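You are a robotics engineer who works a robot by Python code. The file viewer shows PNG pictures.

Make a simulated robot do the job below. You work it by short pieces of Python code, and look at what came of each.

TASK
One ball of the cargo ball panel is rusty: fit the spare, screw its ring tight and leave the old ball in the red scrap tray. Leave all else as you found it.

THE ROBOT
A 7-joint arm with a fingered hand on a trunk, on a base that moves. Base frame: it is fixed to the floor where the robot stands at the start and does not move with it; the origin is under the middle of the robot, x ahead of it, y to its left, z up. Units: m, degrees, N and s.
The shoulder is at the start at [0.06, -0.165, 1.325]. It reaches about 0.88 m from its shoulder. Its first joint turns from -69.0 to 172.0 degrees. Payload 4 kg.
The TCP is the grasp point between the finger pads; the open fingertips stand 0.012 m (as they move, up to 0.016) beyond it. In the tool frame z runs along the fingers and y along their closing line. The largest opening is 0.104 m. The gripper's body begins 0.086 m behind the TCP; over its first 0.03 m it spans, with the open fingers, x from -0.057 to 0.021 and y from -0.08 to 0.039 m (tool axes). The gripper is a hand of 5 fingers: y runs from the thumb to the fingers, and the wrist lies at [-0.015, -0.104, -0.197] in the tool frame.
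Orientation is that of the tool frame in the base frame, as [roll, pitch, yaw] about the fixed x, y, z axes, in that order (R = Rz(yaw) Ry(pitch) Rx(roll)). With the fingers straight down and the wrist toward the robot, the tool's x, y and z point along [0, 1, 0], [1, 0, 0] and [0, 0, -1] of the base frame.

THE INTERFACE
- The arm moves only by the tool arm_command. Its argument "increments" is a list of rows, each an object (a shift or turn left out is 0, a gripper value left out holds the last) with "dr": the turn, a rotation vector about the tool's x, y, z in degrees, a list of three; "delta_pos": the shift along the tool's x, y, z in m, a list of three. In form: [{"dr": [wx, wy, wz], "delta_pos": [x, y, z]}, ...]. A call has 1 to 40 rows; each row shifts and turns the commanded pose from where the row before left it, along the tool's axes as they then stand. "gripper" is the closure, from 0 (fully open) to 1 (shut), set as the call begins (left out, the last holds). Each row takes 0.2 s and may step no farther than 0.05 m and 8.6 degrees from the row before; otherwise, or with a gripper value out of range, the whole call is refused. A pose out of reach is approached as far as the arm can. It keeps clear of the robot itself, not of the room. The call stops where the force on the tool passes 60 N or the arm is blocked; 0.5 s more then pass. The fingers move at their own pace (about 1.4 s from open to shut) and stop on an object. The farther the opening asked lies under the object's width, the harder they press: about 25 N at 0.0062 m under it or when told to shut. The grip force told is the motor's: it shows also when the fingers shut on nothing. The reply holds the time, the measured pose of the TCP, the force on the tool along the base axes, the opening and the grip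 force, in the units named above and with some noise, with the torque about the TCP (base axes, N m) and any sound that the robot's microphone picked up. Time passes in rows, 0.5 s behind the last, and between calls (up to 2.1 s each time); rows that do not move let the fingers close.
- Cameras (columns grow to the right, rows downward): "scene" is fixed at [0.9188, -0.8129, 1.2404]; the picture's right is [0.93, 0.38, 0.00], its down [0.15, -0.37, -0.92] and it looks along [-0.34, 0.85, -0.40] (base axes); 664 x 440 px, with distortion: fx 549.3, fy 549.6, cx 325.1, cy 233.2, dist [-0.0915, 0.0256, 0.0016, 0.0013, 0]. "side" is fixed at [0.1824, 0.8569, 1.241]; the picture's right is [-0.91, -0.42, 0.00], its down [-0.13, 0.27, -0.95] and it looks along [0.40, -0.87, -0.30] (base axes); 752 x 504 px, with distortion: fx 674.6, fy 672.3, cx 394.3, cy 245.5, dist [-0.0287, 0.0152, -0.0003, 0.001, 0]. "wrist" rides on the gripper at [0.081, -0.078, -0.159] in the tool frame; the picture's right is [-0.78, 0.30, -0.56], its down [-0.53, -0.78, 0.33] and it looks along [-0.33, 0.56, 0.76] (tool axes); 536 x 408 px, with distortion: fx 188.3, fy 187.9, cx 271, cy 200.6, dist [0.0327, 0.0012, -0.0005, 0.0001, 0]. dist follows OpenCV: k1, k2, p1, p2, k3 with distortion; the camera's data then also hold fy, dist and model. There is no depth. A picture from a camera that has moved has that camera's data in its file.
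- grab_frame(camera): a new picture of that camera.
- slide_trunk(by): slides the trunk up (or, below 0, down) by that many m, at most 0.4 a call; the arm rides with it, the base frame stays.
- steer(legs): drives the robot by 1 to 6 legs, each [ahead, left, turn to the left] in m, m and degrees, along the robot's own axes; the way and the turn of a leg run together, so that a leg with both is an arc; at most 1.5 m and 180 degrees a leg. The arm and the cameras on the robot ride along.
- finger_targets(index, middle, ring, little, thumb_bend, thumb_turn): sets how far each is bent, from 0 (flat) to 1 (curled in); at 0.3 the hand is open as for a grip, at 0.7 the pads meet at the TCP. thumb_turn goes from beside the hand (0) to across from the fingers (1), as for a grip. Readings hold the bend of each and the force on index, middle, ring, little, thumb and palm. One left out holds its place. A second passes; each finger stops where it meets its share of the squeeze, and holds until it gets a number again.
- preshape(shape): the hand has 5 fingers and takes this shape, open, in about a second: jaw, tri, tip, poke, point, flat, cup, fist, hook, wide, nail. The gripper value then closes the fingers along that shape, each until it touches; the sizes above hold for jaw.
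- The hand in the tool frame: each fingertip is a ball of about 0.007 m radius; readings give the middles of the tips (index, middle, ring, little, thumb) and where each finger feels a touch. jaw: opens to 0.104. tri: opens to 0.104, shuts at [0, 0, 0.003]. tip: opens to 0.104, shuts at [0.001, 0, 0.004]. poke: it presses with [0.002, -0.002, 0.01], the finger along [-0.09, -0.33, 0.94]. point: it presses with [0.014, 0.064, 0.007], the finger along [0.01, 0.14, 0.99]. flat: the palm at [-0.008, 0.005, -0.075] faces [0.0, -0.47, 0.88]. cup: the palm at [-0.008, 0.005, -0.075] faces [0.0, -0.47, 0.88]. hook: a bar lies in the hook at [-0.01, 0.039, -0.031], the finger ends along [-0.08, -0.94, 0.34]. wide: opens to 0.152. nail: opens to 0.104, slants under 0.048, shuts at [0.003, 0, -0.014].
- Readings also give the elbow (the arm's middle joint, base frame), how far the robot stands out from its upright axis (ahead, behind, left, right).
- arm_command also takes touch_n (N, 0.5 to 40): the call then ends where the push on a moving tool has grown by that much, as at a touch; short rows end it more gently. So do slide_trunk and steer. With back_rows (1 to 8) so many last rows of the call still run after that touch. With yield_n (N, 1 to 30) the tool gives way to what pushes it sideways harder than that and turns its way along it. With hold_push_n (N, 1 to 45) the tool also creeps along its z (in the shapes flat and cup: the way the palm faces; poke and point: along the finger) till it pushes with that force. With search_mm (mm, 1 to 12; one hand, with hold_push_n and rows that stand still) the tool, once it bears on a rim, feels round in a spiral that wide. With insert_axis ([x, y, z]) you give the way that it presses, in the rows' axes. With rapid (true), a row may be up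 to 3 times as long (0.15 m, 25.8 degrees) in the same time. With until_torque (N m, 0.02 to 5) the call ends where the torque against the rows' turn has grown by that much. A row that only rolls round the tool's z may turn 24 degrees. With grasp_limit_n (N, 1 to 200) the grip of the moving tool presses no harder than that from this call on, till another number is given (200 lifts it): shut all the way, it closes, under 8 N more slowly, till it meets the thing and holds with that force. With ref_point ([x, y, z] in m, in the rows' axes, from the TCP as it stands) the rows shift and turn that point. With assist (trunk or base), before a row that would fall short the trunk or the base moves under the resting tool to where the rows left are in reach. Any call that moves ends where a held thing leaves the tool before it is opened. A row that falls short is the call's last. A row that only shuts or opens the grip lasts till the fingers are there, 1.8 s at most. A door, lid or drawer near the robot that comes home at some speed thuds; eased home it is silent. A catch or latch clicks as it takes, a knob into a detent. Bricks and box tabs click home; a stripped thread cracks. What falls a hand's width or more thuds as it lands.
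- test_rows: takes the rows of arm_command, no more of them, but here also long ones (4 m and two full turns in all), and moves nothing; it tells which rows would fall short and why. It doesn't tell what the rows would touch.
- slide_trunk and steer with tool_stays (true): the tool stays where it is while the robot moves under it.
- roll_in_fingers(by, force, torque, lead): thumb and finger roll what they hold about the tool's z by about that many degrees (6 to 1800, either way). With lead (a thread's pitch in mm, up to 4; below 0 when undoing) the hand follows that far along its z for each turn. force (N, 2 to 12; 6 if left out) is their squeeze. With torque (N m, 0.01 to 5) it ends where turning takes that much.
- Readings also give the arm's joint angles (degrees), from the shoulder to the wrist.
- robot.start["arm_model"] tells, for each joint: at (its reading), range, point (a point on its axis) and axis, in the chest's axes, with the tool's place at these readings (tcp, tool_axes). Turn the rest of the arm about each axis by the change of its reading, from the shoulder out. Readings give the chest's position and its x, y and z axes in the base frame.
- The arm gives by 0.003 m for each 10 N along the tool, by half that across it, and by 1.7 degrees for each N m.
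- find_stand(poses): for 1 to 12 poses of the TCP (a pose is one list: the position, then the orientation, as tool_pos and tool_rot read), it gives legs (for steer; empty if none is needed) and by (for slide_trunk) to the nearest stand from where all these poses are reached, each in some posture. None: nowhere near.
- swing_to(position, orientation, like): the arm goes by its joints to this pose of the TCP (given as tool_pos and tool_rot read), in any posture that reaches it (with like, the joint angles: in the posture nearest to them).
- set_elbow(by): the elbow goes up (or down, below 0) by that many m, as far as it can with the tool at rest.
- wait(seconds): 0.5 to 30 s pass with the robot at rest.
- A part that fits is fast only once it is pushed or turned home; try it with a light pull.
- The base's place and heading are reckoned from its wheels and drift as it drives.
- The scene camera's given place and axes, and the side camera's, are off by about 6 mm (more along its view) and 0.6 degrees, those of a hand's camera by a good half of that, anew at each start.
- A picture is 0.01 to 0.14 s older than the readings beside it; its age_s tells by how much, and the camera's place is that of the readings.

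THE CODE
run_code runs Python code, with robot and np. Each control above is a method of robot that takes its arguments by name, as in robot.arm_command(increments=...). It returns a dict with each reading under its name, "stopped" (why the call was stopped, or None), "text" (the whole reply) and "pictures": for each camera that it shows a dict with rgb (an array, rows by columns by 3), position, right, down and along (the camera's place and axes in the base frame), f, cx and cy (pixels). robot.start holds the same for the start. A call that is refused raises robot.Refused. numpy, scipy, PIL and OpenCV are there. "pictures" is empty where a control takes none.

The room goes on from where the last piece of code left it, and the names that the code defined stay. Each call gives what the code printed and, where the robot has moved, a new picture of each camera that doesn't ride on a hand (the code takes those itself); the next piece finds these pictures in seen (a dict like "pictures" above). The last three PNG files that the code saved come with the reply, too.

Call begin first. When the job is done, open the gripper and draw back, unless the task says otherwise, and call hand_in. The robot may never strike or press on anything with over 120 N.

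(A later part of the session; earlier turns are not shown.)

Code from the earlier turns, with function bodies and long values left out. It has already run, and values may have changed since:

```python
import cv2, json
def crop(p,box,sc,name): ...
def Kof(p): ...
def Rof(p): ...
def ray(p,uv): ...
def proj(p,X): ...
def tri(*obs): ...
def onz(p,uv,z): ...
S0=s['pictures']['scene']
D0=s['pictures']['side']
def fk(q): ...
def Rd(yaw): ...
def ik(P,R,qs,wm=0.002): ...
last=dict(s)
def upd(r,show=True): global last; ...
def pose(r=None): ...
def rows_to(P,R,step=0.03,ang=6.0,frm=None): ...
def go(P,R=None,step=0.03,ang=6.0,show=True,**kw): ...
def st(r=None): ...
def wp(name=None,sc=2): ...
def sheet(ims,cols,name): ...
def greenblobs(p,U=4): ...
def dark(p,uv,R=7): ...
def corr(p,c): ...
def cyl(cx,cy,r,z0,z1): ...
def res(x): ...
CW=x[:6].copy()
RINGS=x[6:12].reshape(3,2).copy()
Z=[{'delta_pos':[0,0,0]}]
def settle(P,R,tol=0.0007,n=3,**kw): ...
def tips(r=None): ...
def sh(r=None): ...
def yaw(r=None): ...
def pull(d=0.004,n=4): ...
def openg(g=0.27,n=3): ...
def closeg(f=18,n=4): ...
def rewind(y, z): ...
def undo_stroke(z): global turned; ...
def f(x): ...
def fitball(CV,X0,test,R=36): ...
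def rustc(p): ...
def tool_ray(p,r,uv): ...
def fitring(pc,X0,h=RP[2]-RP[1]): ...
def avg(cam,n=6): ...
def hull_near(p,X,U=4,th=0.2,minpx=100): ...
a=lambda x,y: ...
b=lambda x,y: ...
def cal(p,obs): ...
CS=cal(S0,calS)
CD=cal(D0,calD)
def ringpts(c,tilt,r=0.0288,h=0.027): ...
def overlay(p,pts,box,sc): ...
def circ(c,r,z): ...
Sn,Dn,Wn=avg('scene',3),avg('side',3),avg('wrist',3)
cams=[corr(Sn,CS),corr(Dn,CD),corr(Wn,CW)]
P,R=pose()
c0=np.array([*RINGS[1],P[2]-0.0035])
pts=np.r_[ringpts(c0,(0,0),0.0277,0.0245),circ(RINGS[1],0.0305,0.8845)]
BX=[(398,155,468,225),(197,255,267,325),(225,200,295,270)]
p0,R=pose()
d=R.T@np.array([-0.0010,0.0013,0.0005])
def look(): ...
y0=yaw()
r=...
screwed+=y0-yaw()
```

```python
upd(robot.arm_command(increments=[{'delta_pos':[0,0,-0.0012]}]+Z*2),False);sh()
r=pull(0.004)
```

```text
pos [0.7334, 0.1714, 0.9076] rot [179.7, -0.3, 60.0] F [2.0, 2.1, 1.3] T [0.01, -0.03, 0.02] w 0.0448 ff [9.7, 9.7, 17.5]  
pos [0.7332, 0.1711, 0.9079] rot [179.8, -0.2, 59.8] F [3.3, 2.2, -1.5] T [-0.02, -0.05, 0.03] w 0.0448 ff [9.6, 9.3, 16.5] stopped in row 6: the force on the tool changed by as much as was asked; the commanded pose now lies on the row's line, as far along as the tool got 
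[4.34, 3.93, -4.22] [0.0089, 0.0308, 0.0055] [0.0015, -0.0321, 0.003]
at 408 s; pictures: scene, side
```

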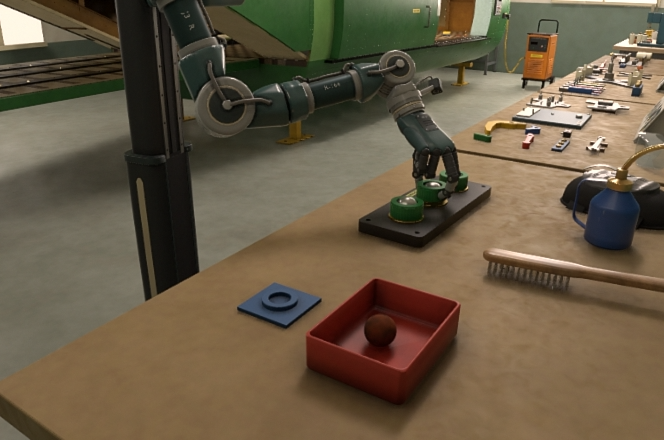

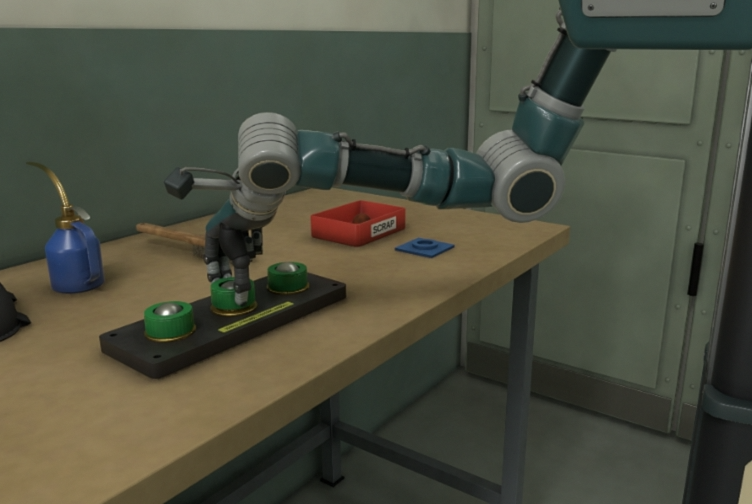

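```python
C=np.array([0.7326,0.1690])
def do_stroke(tq=0.25,f=18):
    global screwed
    openg(0.26)
    z=0.9085-0.0015*screwed/360
    rewind(204,z)
    closeg(f);sh()
    y0=yaw()
    for i in range(2):
        r=upd(robot.arm_command(increments=[{'dr':[0,0,6]}]*12,hold_push_n=2,until_torque=tq),False);sh()
        if r['stopped']:break
    screwed+=y0-yaw();print('screwed',screwed,last['elbow'])
    return r['stopped']
for k in range(4):
    if do_stroke():break
look()
```

```text
pos [0.7329, 0.1703, 0.9095] rot [179.7, 0.4, -155.8] F [0.0, 1.0, -1.0] T [0.0, -0.02, 0.0] w 0.078 ff [0.0, 0.0, 0.0]  
t 416.5 pos [0.7328, 0.1684, 0.9077] rot [-179.7, 0.3, -156.3] F [-0.4, 0.2, -0.1] T [0.0, 0.01, 0.01] w 0.078 g 0.0 ff [0.0, 0.1, 0.0, 0.0, 0.0, 0.0] 
    >> joints allow a turn about the tool's z of: [210.0, -90.0]
pos [0.7319, 0.1696, 0.9098] rot [-179.8, 0.3, -156.3] F [-0.1, 0.8, 0.5] T [0.03, 0.0, 0.01] w 0.0464 ff [8.4, 8.8, 16.2]  
pos [0.7326, 0.1704, 0.9081] rot [179.6, 0.1, 131.9] F [2.5, 0.8, 1.1] T [-0.02, 0.03, 0.04] w 0.0461 ff [8.6, 9.9, 16.1]  
pos [0.7328, 0.1695, 0.9086] rot [179.6, -0.5, 59.7] F [4.2, -2.4, 2.7] T [0.01, 0.02, 0.04] w 0.0459 ff [9.7, 11.0, 15.8]  
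screwed 288.1 [0.3907, -0.0018, 1.0635]
pos [0.7314, 0.1703, 0.9063] rot [179.7, 0.2, -155.6] F [-0.2, -0.1, -0.2] T [0.0, 0.03, -0.03] w 0.078 ff [0.0, 0.1, 0.0]  
t 433.7 pos [0.7321, 0.1685, 0.9067] rot [179.5, 0.1, -155.8] F [-0.3, 0.4, -0.1] T [0.0, -0.02, -0.01] w 0.078 g 0.0 ff [0.1, 0.1, 0.0, 0.0, 0.1, 0.0] 
    >> joints allow a turn about the tool's z of: [220.0, -60.0]
pos [0.7316, 0.1695, 0.908] rot [179.5, 0.1, -155.7] F [-1.4, 0.8, 0.5] T [0.02, 0.02, 0.02] w 0.0465 ff [8.5, 9.6, 16.5]  
pos [0.7313, 0.1688, 0.9062] rot [179.8, -0.4, 132.0] F [2.0, 2.7, 2.4] T [0.11, -0.13, 0.05] w 0.045 ff [9.2, 11.2, 17.1]  
pos [0.7332, 0.1692, 0.9063] rot [180.0, -0.2, 60.0] F [3.3, 1.3, 2.0] T [-0.05, -0.07, 0.04] w 0.0454 ff [8.8, 10.4, 16.6]  
screwed 432.40000000000003 [0.3877, 0.0019, 1.0589]
pos [0.7314, 0.1699, 0.9047] rot [179.5, 0.0, -155.6] F [-0.7, 0.3, -0.5] T [0.01, 0.03, 0.02] w 0.079 ff [0.1, 0.1, 0.1]  
t 450.7 pos [0.7323, 0.1691, 0.9066] rot [-179.9, -0.1, -155.7] F [-0.9, -0.9, -0.3] T [-0.01, -0.02, -0.02] w 0.079 g 0.2 ff [0.0, 0.0, 0.0, 0.1, 0.0, 0.0] 
    >> mean force: [0.03, 0.17, -0.48]
    >> joints allow a turn about the tool's z of: [200.0, -60.0]
pos [0.7327, 0.1693, 0.9063] rot [-179.9, -0.1, -155.9] F [1.0, 0.8, -0.2] T [0.08, 0.03, -0.01] w 0.0469 ff [8.7, 8.3, 17.3]  
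pos [0.7335, 0.1683, 0.9071] rot [-179.8, 0.2, 131.8] F [1.7, 0.3, 1.6] T [0.04, -0.02, 0.02] w 0.0464 ff [9.7, 8.7, 17.4]  
pos [0.7314, 0.168, 0.9062] rot [-180.0, -0.3, 59.9] F [-1.2, -0.9, 1.3] T [-0.02, -0.02, 0.0] w 0.0461 ff [8.3, 8.5, 18.3]  
screwed 576.6 [0.385, 0.0106, 1.0576]
pos [0.7327, 0.1678, 0.9039] rot [179.9, 0.1, -156.1] F [-0.4, -0.7, -0.2] T [-0.03, 0.0, -0.03] w 0.0798 ff [0.1, 0.0, 0.0]  
t 468.2 pos [0.7326, 0.1686, 0.9065] rot [179.7, 0.1, -156.1] F [-0.2, 0.2, -0.1] T [0.0, 0.02, 0.01] w 0.0798 g 0.0 ff [0.1, 0.0, 0.0, 0.0, 0.1, 0.1] 
    >> mean force: [0.61, -0.07, 0.01]
    >> joints allow a turn about the tool's z of: [210.0, -60.0]
pos [0.7322, 0.1702, 0.9062] rot [179.7, 0.1, -156.1] F [0.1, 1.7, -0.3] T [0.05, -0.01, 0.0] w 0.0461 ff [8.8, 9.8, 16.6]  
pos [0.7337, 0.1696, 0.9064] rot [179.9, -0.1, 132.2] F [4.2, 0.2, 1.4] T [0.02, -0.1, 0.01] w 0.046 ff [9.8, 10.3, 16.5]  
pos [0.7337, 0.1685, 0.9043] rot [-179.9, 0.2, 60.0] F [3.5, -3.5, 0.6] T [-0.02, -0.02, 0.02] w 0.0458 ff [10.1, 11.2, 17.0]  
screwed 720.5 [0.3887, 0.0071, 1.0584]
at 476 s; pictures: scene, side, w.png
```

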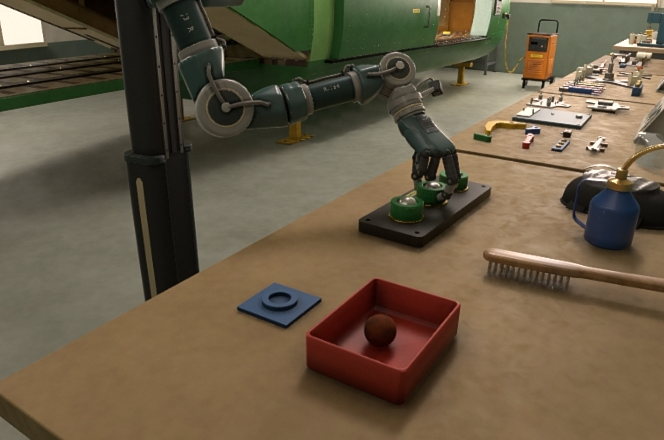

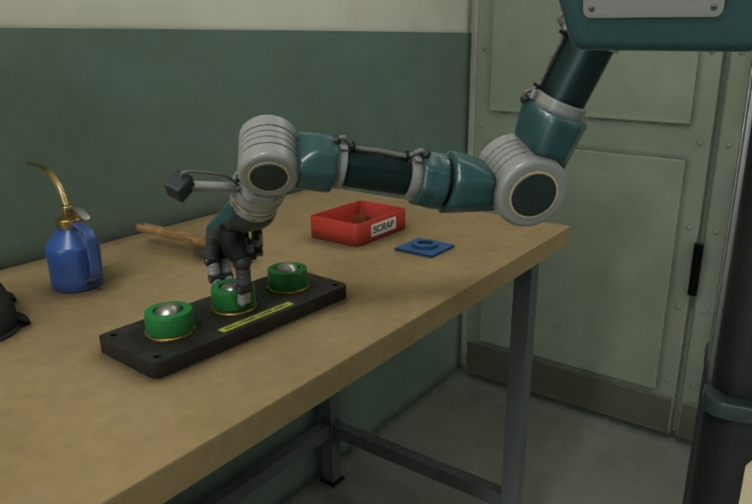

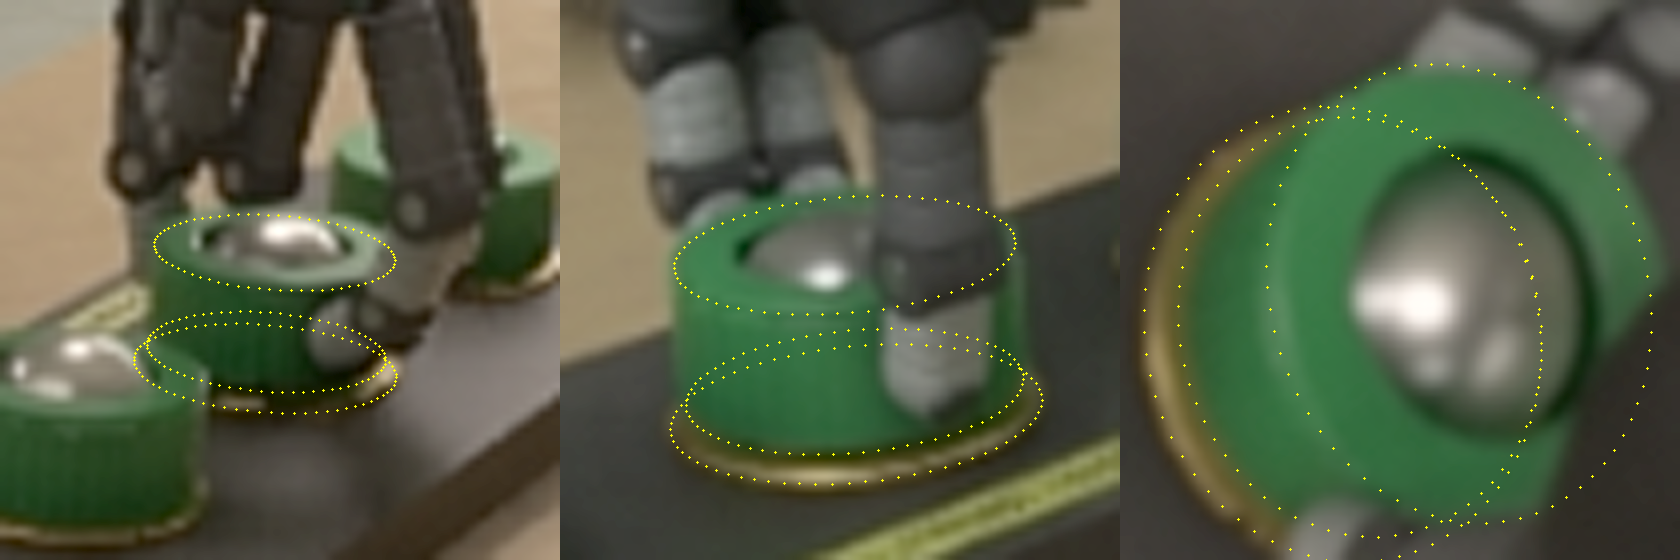

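```python
for k in range(3):
    if do_stroke():break
look()
```

```text
pos [0.7328, 0.1698, 0.9047] rot [179.7, 0.1, -155.9] F [-0.1, -0.1, -0.3] T [0.06, 0.01, 0.0] w 0.0784 ff [0.1, 0.0, 0.0]  
t 485.1 pos [0.7322, 0.1719, 0.9033] rot [-179.9, 0.0, -156.0] F [0.6, -0.6, 0.1] T [0.01, 0.04, 0.0] w 0.0784 g 0.0 ff [0.1, 0.0, 0.0, 0.1, 0.0, 0.1] 
    >> joints allow a turn about the tool's z of: [210.0, -60.0]
pos [0.7319, 0.1722, 0.9031] rot [-179.9, 0.0, -156.1] F [-0.9, 0.8, 0.0] T [0.02, 0.04, -0.02] w 0.0466 ff [8.6, 9.6, 16.7]  
pos [0.7343, 0.1712, 0.9019] rot [179.8, -0.3, 131.9] F [3.6, 2.4, 0.5] T [0.03, 0.0, 0.1] w 0.0457 ff [9.7, 11.1, 15.3]  
pos [0.7331, 0.1693, 0.9038] rot [179.9, -0.2, 60.1] F [4.7, -2.4, 3.5] T [-0.03, -0.03, 0.02] w 0.0456 ff [10.1, 11.1, 15.4]  
screwed 864.3 [0.3859, 0.0084, 1.0575]
pos [0.7325, 0.1697, 0.9013] rot [179.9, 0.0, -155.6] F [0.1, 0.3, 0.3] T [-0.01, 0.0, 0.03] w 0.0783 ff [0.0, 0.0, 0.1]  
t 502.2 pos [0.7328, 0.1698, 0.9067] rot [-179.9, -0.3, -155.7] F [-0.4, -0.4, -0.5] T [-0.02, -0.02, -0.01] w 0.0783 g 0.1 ff [0.1, 0.1, 0.0, 0.0, 0.0, 0.1] 
    >> joints allow a turn about the tool's z of: [210.0, -60.0]
pos [0.7327, 0.17, 0.9068] rot [-179.9, -0.3, -155.7] F [-1.1, 1.5, -0.4] T [-0.02, 0.01, 0.03] w 0.0464 ff [8.7, 10.1, 16.8]  
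pos [0.7331, 0.1696, 0.9065] rot [-179.9, 0.0, 132.4] F [0.8, 1.0, 1.4] T [0.0, 0.01, 0.06] w 0.0462 ff [8.5, 9.8, 17.3]  
pos [0.7328, 0.1688, 0.9039] rot [179.6, 0.1, 60.4] F [-0.4, -3.1, 2.7] T [-0.05, 0.01, 0.04] w 0.045 ff [8.4, 10.0, 17.6]  
screwed 1008.1999999999999 [0.3888, 0.0053, 1.0565]
pos [0.7339, 0.1686, 0.9046] rot [-179.6, -0.1, -156.2] F [0.5, -0.4, 0.0] T [0.02, -0.02, -0.02] w 0.0774 ff [0.0, 0.0, 0.0]  
t 519.3 pos [0.7318, 0.1675, 0.9043] rot [-179.8, -0.1, -155.9] F [-0.1, -0.3, -0.4] T [0.0, 0.02, -0.02] w 0.0774 g 0.1 ff [0.0, 0.0, 0.0, 0.0, 0.0, 0.1] 
    >> joints allow a turn about the tool's z of: [200.0, -70.0]
pos [0.7317, 0.1677, 0.9044] rot [-179.9, -0.1, -155.8] F [-0.3, 1.4, -0.3] T [0.04, 0.01, 0.01] w 0.0462 ff [7.7, 10.3, 17.0]  
pos [0.7305, 0.1693, 0.9045] rot [180.0, 0.0, 132.3] F [0.1, 3.9, 0.7] T [0.02, 0.04, 0.06] w 0.0459 ff [8.7, 10.5, 16.5]  
pos [0.7331, 0.1701, 0.9041] rot [179.9, -0.1, 60.2] F [4.4, 2.9, 2.0] T [0.0, -0.05, 0.04] w 0.0459 ff [10.0, 10.5, 17.5]  
screwed 1152.1999999999998 [0.3825, 0.0116, 1.0581]
at 527 s; pictures: scene, side, w.png
```

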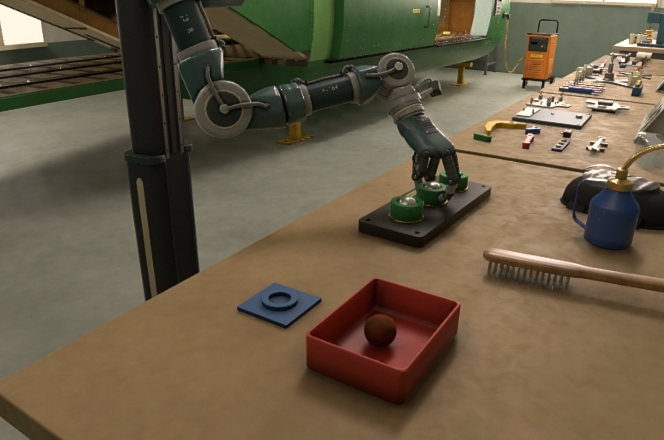

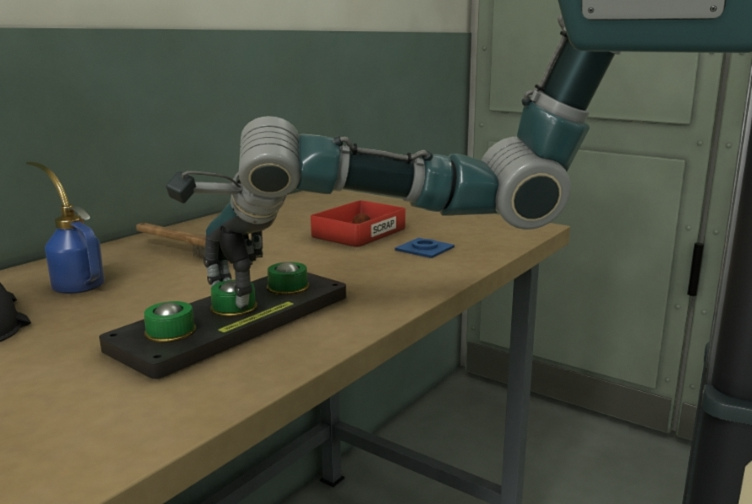

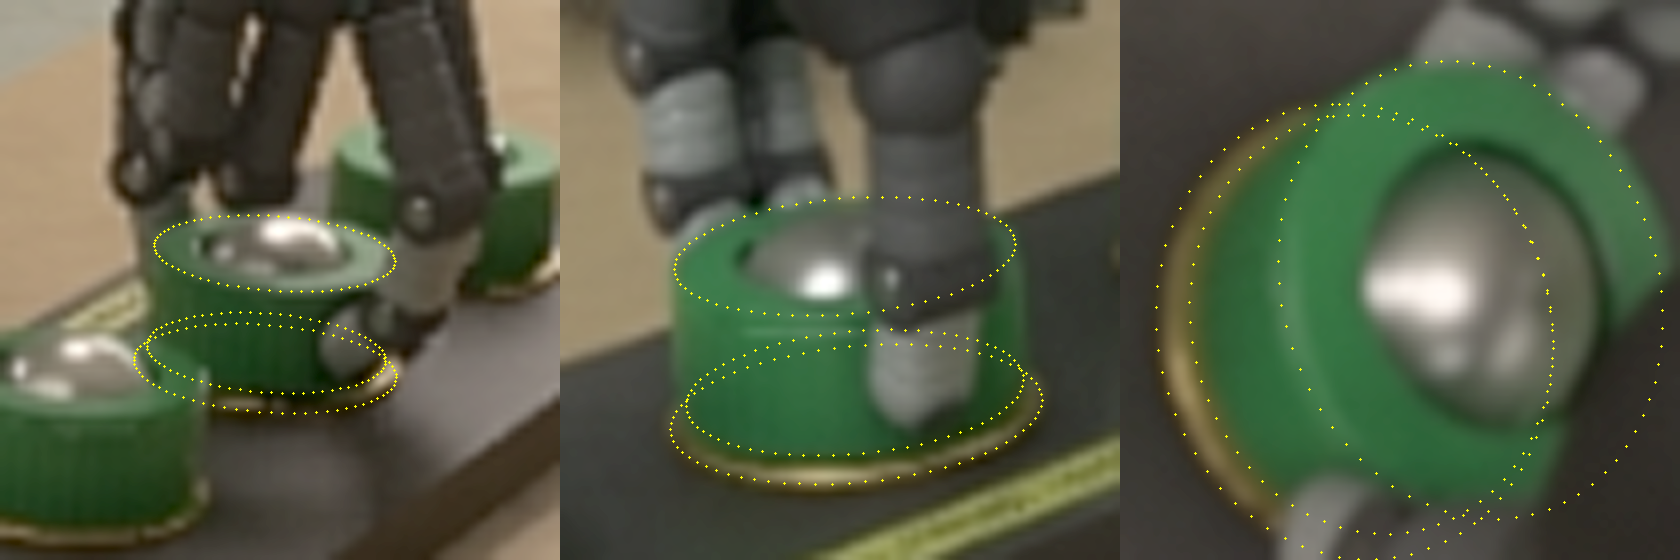

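```python
openg(0.26);rewind(204,0.9025);closeg(200,5);sh()
y0=yaw()
for i in range(8):
    r=upd(robot.arm_command(increments=[{'dr':[0,0,2.5]}]*7,hold_push_n=2,until_torque=0.15),False);sh()
    if r['stopped'] or r['ft_torque'][2]>0.17:break
screwed+=y0-yaw();print(screwed)
```

```text
pos [0.7315, 0.1677, 0.9038] rot [179.9, 0.0, -156.0] F [0.5, -0.2, -0.3] T [0.02, -0.02, -0.01] w 0.078 ff [0.0, 0.1, 0.1]  
t 535.8 pos [0.7324, 0.1673, 0.9038] rot [-179.5, -0.1, -155.4] F [0.6, -0.6, 0.9] T [0.01, -0.04, -0.01] w 0.078 g 0.1 ff [0.0, 0.1, 0.1, 0.0, 0.0, 0.0] 
    >> joints allow a turn about the tool's z of: [200.0, -60.0]
pos [0.7322, 0.1683, 0.9031] rot [-179.5, 0.0, -155.5] F [2.2, 1.5, -0.1] T [-0.04, -0.03, -0.04] w 0.0442 ff [11.5, 12.5, 23.6]  
pos [0.7323, 0.1683, 0.9029] rot [-179.7, 0.0, -173.0] F [2.0, 1.6, 3.7] T [-0.02, 0.01, 0.04] w 0.044 ff [12.2, 12.6, 23.4]  
pos [0.7322, 0.1682, 0.9028] rot [-179.9, -0.2, 169.3] F [2.1, 0.9, 2.0] T [0.02, -0.03, 0.05] w 0.0437 ff [12.9, 12.8, 24.8]  
pos [0.7322, 0.1682, 0.9028] rot [-179.7, 0.3, 152.0] F [1.7, 0.9, 1.1] T [0.06, -0.04, 0.03] w 0.0436 ff [13.1, 13.1, 24.6]  
pos [0.732, 0.1681, 0.9027] rot [-179.9, 0.4, 134.4] F [1.5, 1.4, 1.1] T [0.04, -0.01, 0.07] w 0.0436 ff [13.3, 13.1, 24.5]  
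pos [0.7319, 0.169, 0.9033] rot [-179.8, 0.0, 117.2] F [-0.3, -0.3, 1.3] T [0.04, -0.12, 0.11] w 0.0432 ff [12.5, 13.0, 25.0]  
pos [0.7316, 0.1676, 0.9031] rot [179.8, 0.0, 105.9] F [1.8, 0.6, 0.7] T [0.02, -0.07, 0.22] w 0.0433 ff [13.5, 12.2, 24.3] stopped in row 6: the torque grew by the amount asked; the commanded pose is now the measured one 
1250.7999999999997
at 549 s; pictures: scene, side
```

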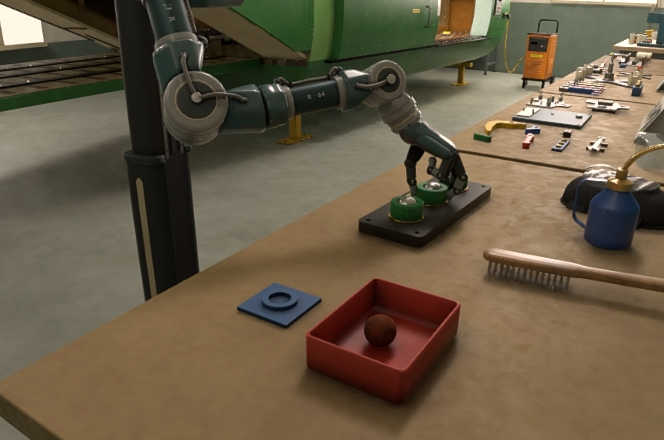

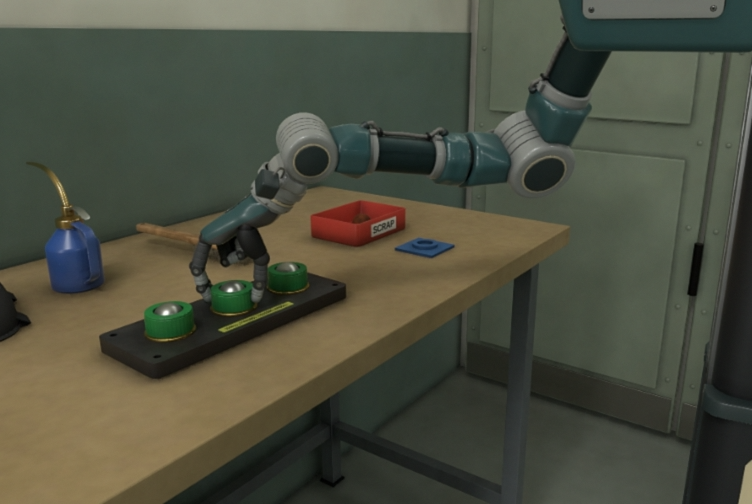

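```python
y0=yaw()
for i in range(16):
    r=upd(robot.arm_command(increments=[{'dr':[0,0,2]}]+Z),False);sh();print('     ',r['fingertips'][0],r['fingertips'][1],r['fingertips'][4])
    if r['stopped'] or r['ft_torque'][2]>0.6:break
screwed+=y0-yaw();print(screwed)
look()
```

```text
pos [0.7314, 0.1679, 0.903] rot [179.7, -0.1, 103.9] F [2.6, -1.3, 0.6] T [0.01, -0.04, 0.34] w 0.0433 ff [13.5, 11.5, 24.4]  
      [0.0085, 0.0306, 0.0038] [-0.0096, 0.0304, 0.0042] [0.0002, -0.032, 0.003]
pos [0.7314, 0.1679, 0.903] rot [179.6, 0.0, 102.4] F [1.9, -0.1, 0.9] T [0.0, -0.03, 0.32] w 0.0433 ff [13.4, 11.5, 24.5]  
      [0.0085, 0.0306, 0.0038] [-0.0096, 0.0304, 0.0042] [0.0002, -0.032, 0.003]
pos [0.7313, 0.1678, 0.903] rot [179.6, 0.2, 100.1] F [1.8, 0.9, 1.9] T [0.01, 0.0, 0.32] w 0.0433 ff [13.6, 11.5, 24.3]  
      [0.0085, 0.0306, 0.0038] [-0.0096, 0.0304, 0.0042] [0.0002, -0.032, 0.003]
pos [0.7314, 0.1678, 0.903] rot [179.7, 0.2, 98.1] F [1.0, 0.5, 1.6] T [0.02, -0.01, 0.39] w 0.0433 ff [13.3, 11.3, 24.8]  
      [0.0085, 0.0306, 0.0038] [-0.0096, 0.0304, 0.0042] [0.0002, -0.032, 0.003]
pos [0.7316, 0.1677, 0.9029] rot [179.9, 0.0, 96.3] F [-0.6, -1.4, 1.7] T [0.01, 0.01, 0.36] w 0.0429 ff [12.7, 11.0, 25.7]  
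      [0.0085, 0.0306, 0.0038] [-0.0096, 0.0304, 0.0042] [0.0003, -0.032, 0.0033]
pos [0.7316, 0.1679, 0.9029] rot [179.8, 0.2, 94.2] F [-1.4, -1.5, 1.5] T [-0.03, -0.02, 0.41] w 0.0429 ff [12.5, 11.1, 26.1]  
      [0.0085, 0.0306, 0.0038] [-0.0096, 0.0304, 0.0042] [0.0, -0.0315, 0.0033]
pos [0.732, 0.1677, 0.9021] rot [179.9, 0.0, 92.5] F [1.0, 0.6, -0.7] T [-0.02, -0.05, 0.52] w 0.0426 ff [12.8, 11.6, 25.2]  
      [0.0085, 0.0306, 0.0038] [-0.0077, 0.0311, 0.0036] [-0.0011, -0.0319, 0.0027]
pos [0.7321, 0.1676, 0.902] rot [179.8, -0.1, 90.5] F [-0.7, -0.8, 1.0] T [0.03, 0.0, 0.58] w 0.0417 ff [12.6, 10.7, 26.3]  
      [0.0085, 0.0306, 0.0038] [-0.0092, 0.0303, 0.0034] [-0.0011, -0.0319, 0.0027]
pos [0.7331, 0.1665, 0.9027] rot [179.8, -0.1, 88.6] F [-2.7, -2.0, 1.3] T [0.01, -0.02, 0.7] w 0.0416 ff [12.7, 10.3, 27.1]  
      [0.0085, 0.0306, 0.0038] [-0.0092, 0.0303, 0.0034] [-0.0011, -0.0319, 0.0027]
1268.0999999999997
at 555 s; pictures: scene, side, w.png
```

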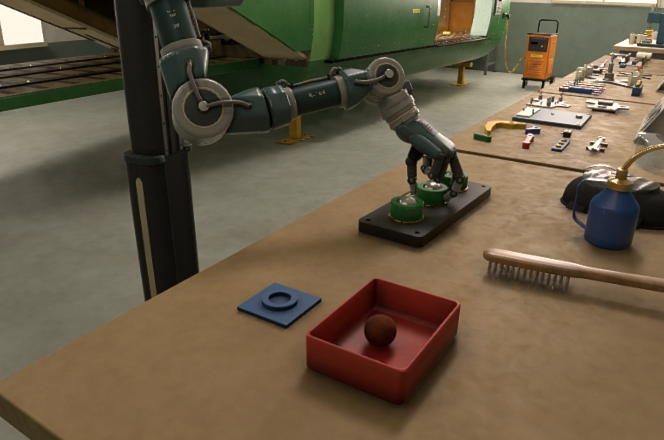

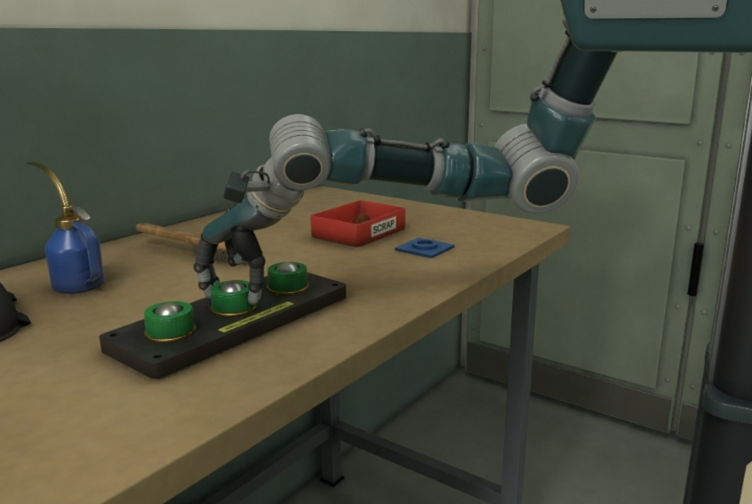

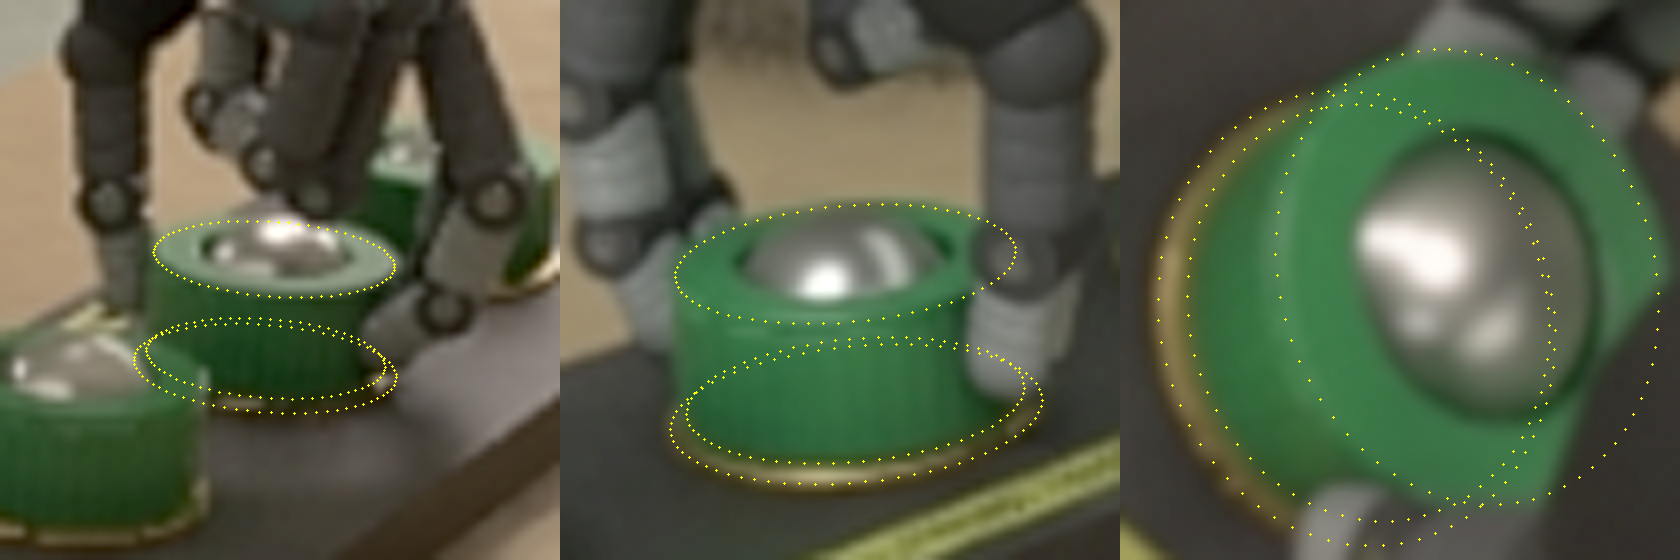

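```python
openg(0.25,4);sh()
p0,R=pose()
go([p0[0],p0[1],0.93],R,step=0.006,show=False,touch_n=4);sh()
go([p0[0],p0[1],0.98],R,step=0.015,show=False);sh()
upd(robot.preshape(shape='jaw'),False);openg(0,3)
go([0.73,0.13,1.0],115,show=False);upd(robot.wait(seconds=0.5),False)
pw=wp('w.png')
go([0.62,0.10,1.08],90,step=0.02);print(last['joint angles'])
upd(robot.wait(seconds=2))
Sn,Dn=avg('scene',3),avg('side',3)
z=lambda q,b,k:cv2.resize(q['rgb'][b[1]:b[3],b[0]:b[2]],None,fx=k,fy=k,interpolation=cv2.INTER_CUBIC)
sheet([z(S0,(220,150,520,410),3),z(Sn,(220,150,520,410),3)],2,'a.png')
sheet([z(D0,(90,250,360,385),5),z(Dn,(90,250,360,385),5)],1,'b.png')
```

```text
pos [0.7322, 0.1685, 0.902] rot [179.9, -0.2, 87.5] F [1.1, 0.3, 0.7] T [0.0, -0.01, 0.04] w 0.0764 ff [0.0, 0.1, 0.0]  
pos [0.7318, 0.1688, 0.9291] rot [179.9, -0.2, 87.5] F [0.8, 0.3, 0.7] T [0.01, 0.01, 0.01] w 0.0764 ff [0.0, 0.0, 0.1]  
pos [0.7335, 0.1681, 0.9809] rot [179.9, -0.3, 87.5] F [0.0, 0.2, -0.5] T [0.0, -0.04, -0.01] w 0.0764 ff [0.1, 0.1, 0.0]  
t 565.0 pos [0.6204, 0.1014, 1.0796] rot [-180.0, -0.2, 89.7] F [0.1, 0.0, 0.7] T [-0.02, -0.01, -0.03] w 0.1036 g 0.0 ff [0.0, 0.0, 0.0, 0.0, 0.0, 0.0] 
    >> joints allow a turn about the tool's z of: [10.0, -250.0]
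[19.3, 24.5, -35.0, 136.2, 8.9, -107.3, 44.0]
t 567.0 pos [0.6209, 0.1012, 1.0793] rot [-179.8, 0.0, 89.8] F [-0.2, 0.1, -0.1] T [0.03, -0.01, 0.01] w 0.1036 g 0.0 ff [0.1, 0.1, 0.0, 0.1, 0.0, 0.0] 
    >> mean force: [-0.09, 0.01, 0.01]
at 567 s; pictures: scene, side, w.png, a.png, b.png
```

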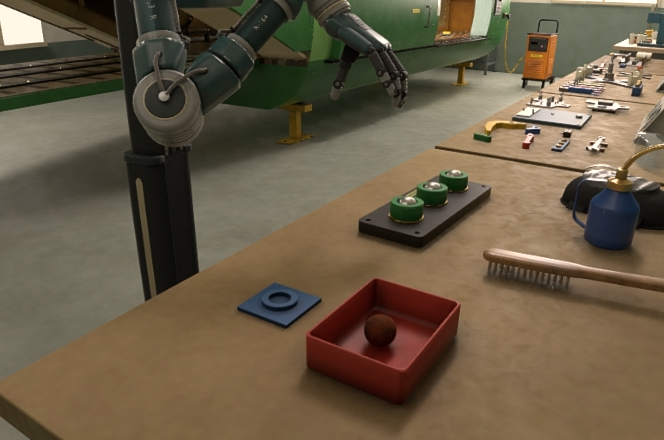

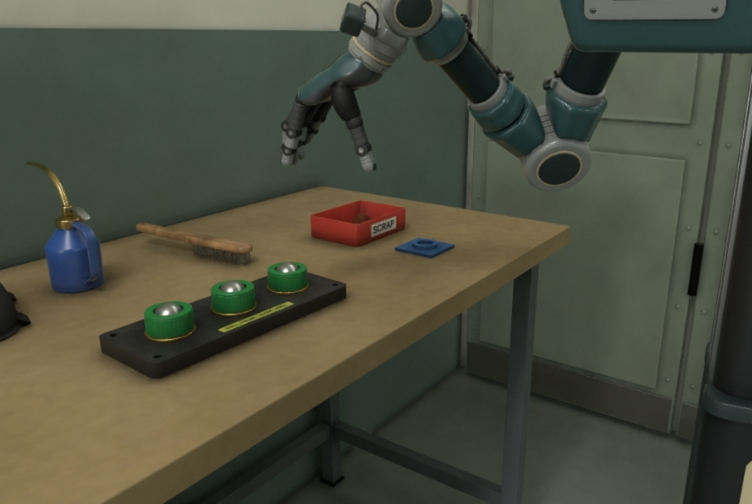

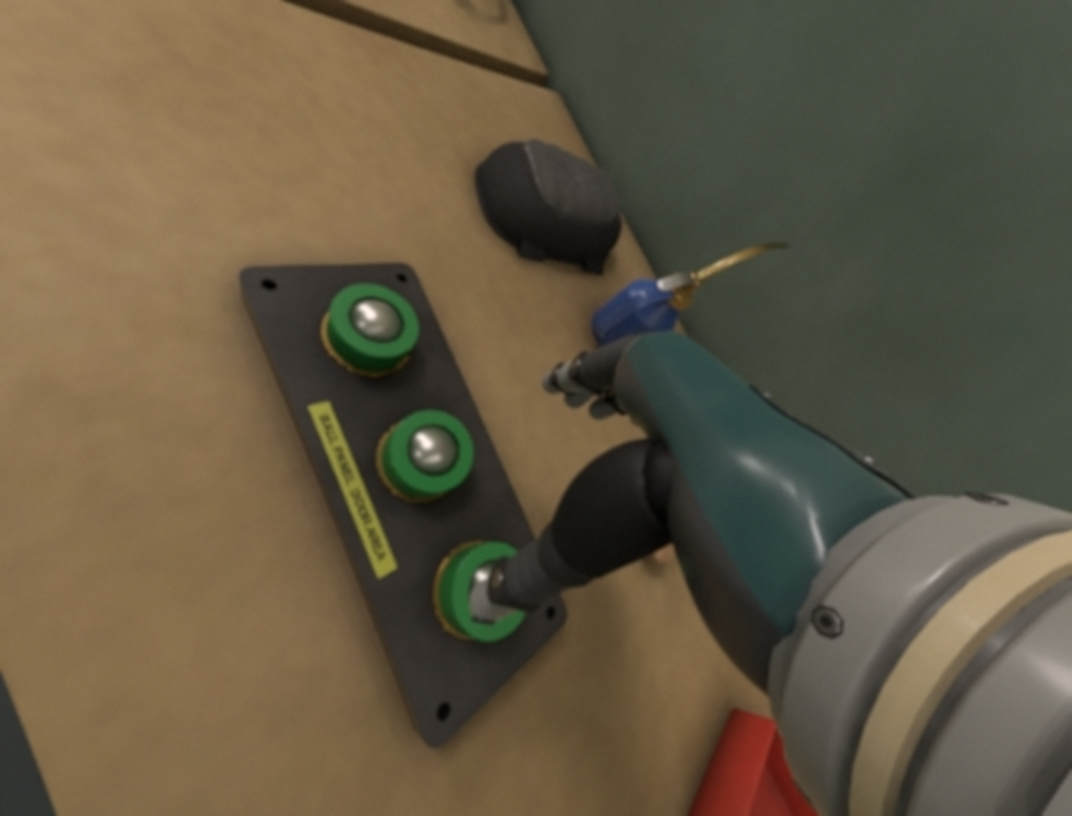

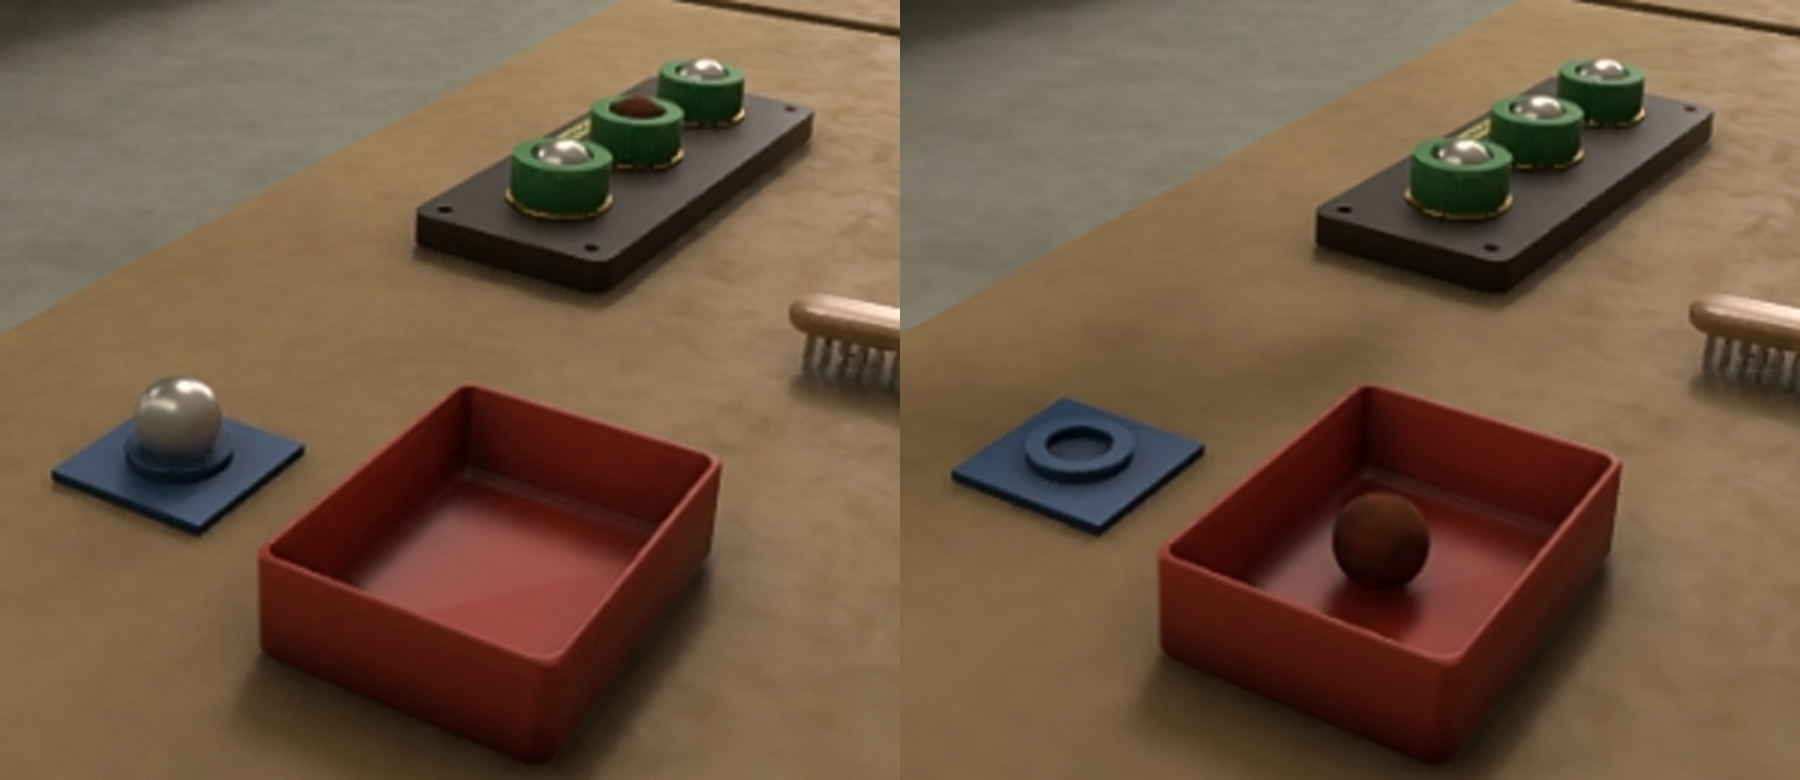

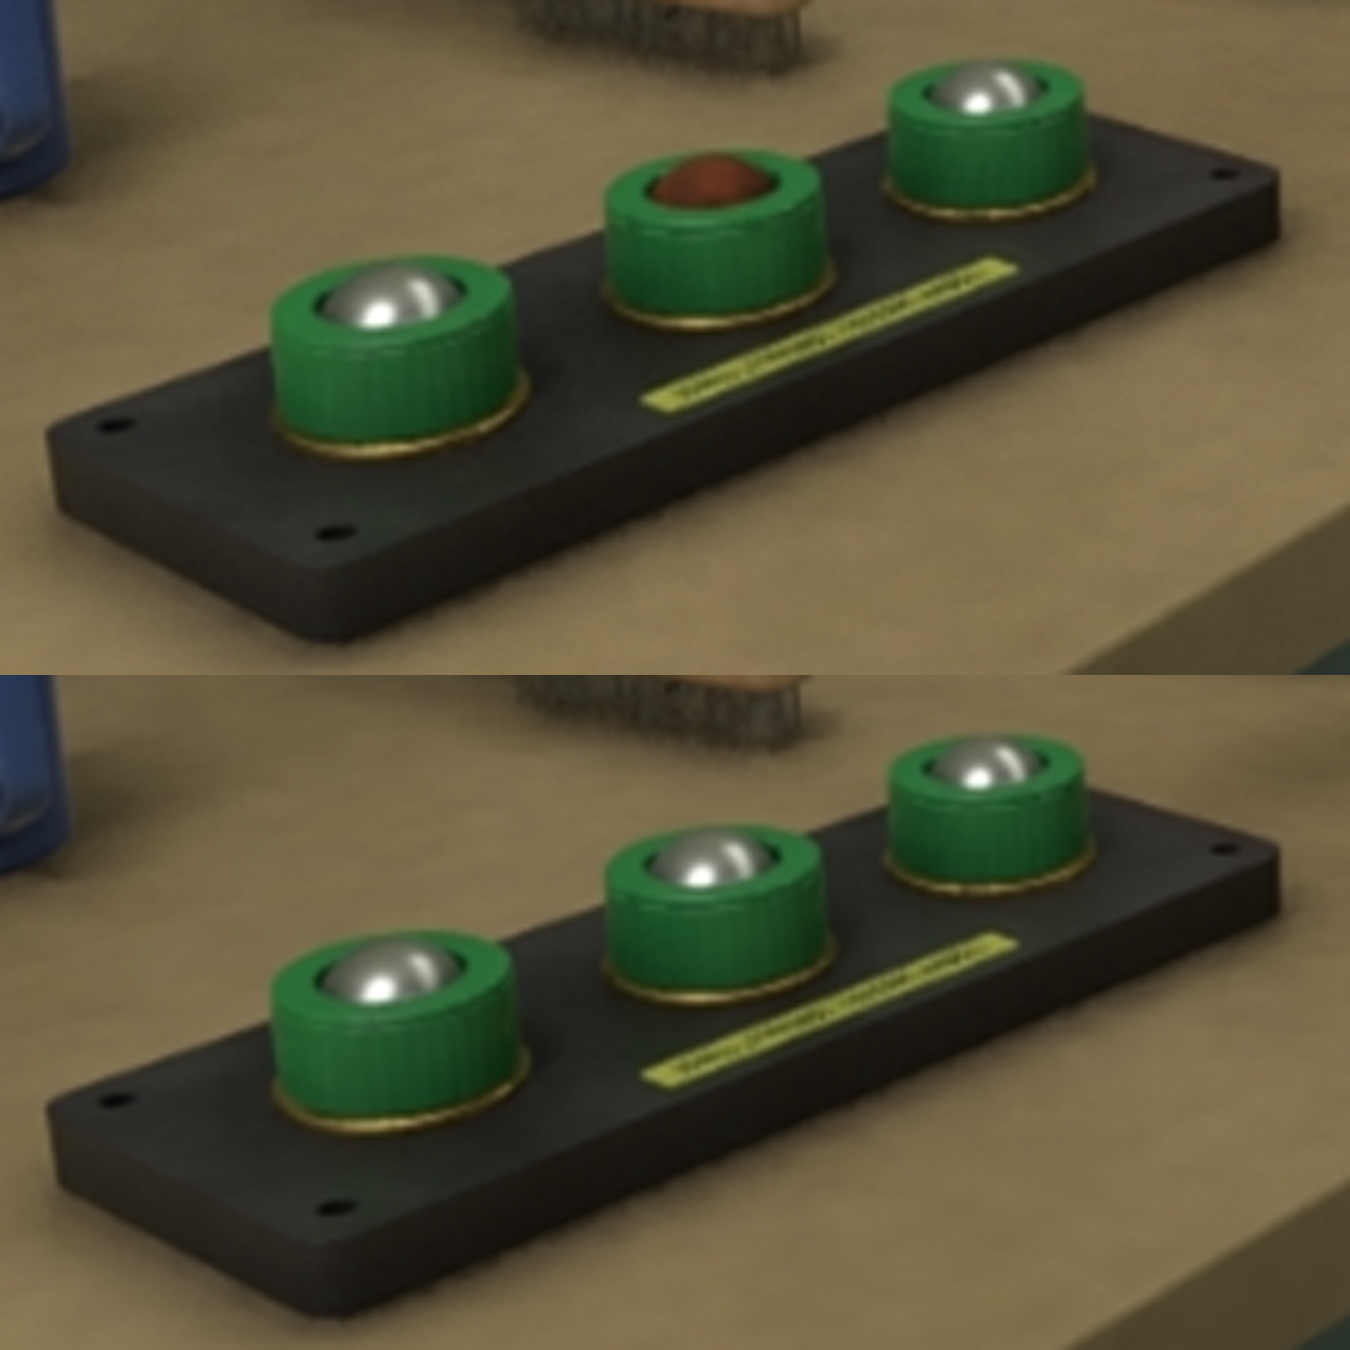

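Request:
hand_in()

```text
Handed in.
```

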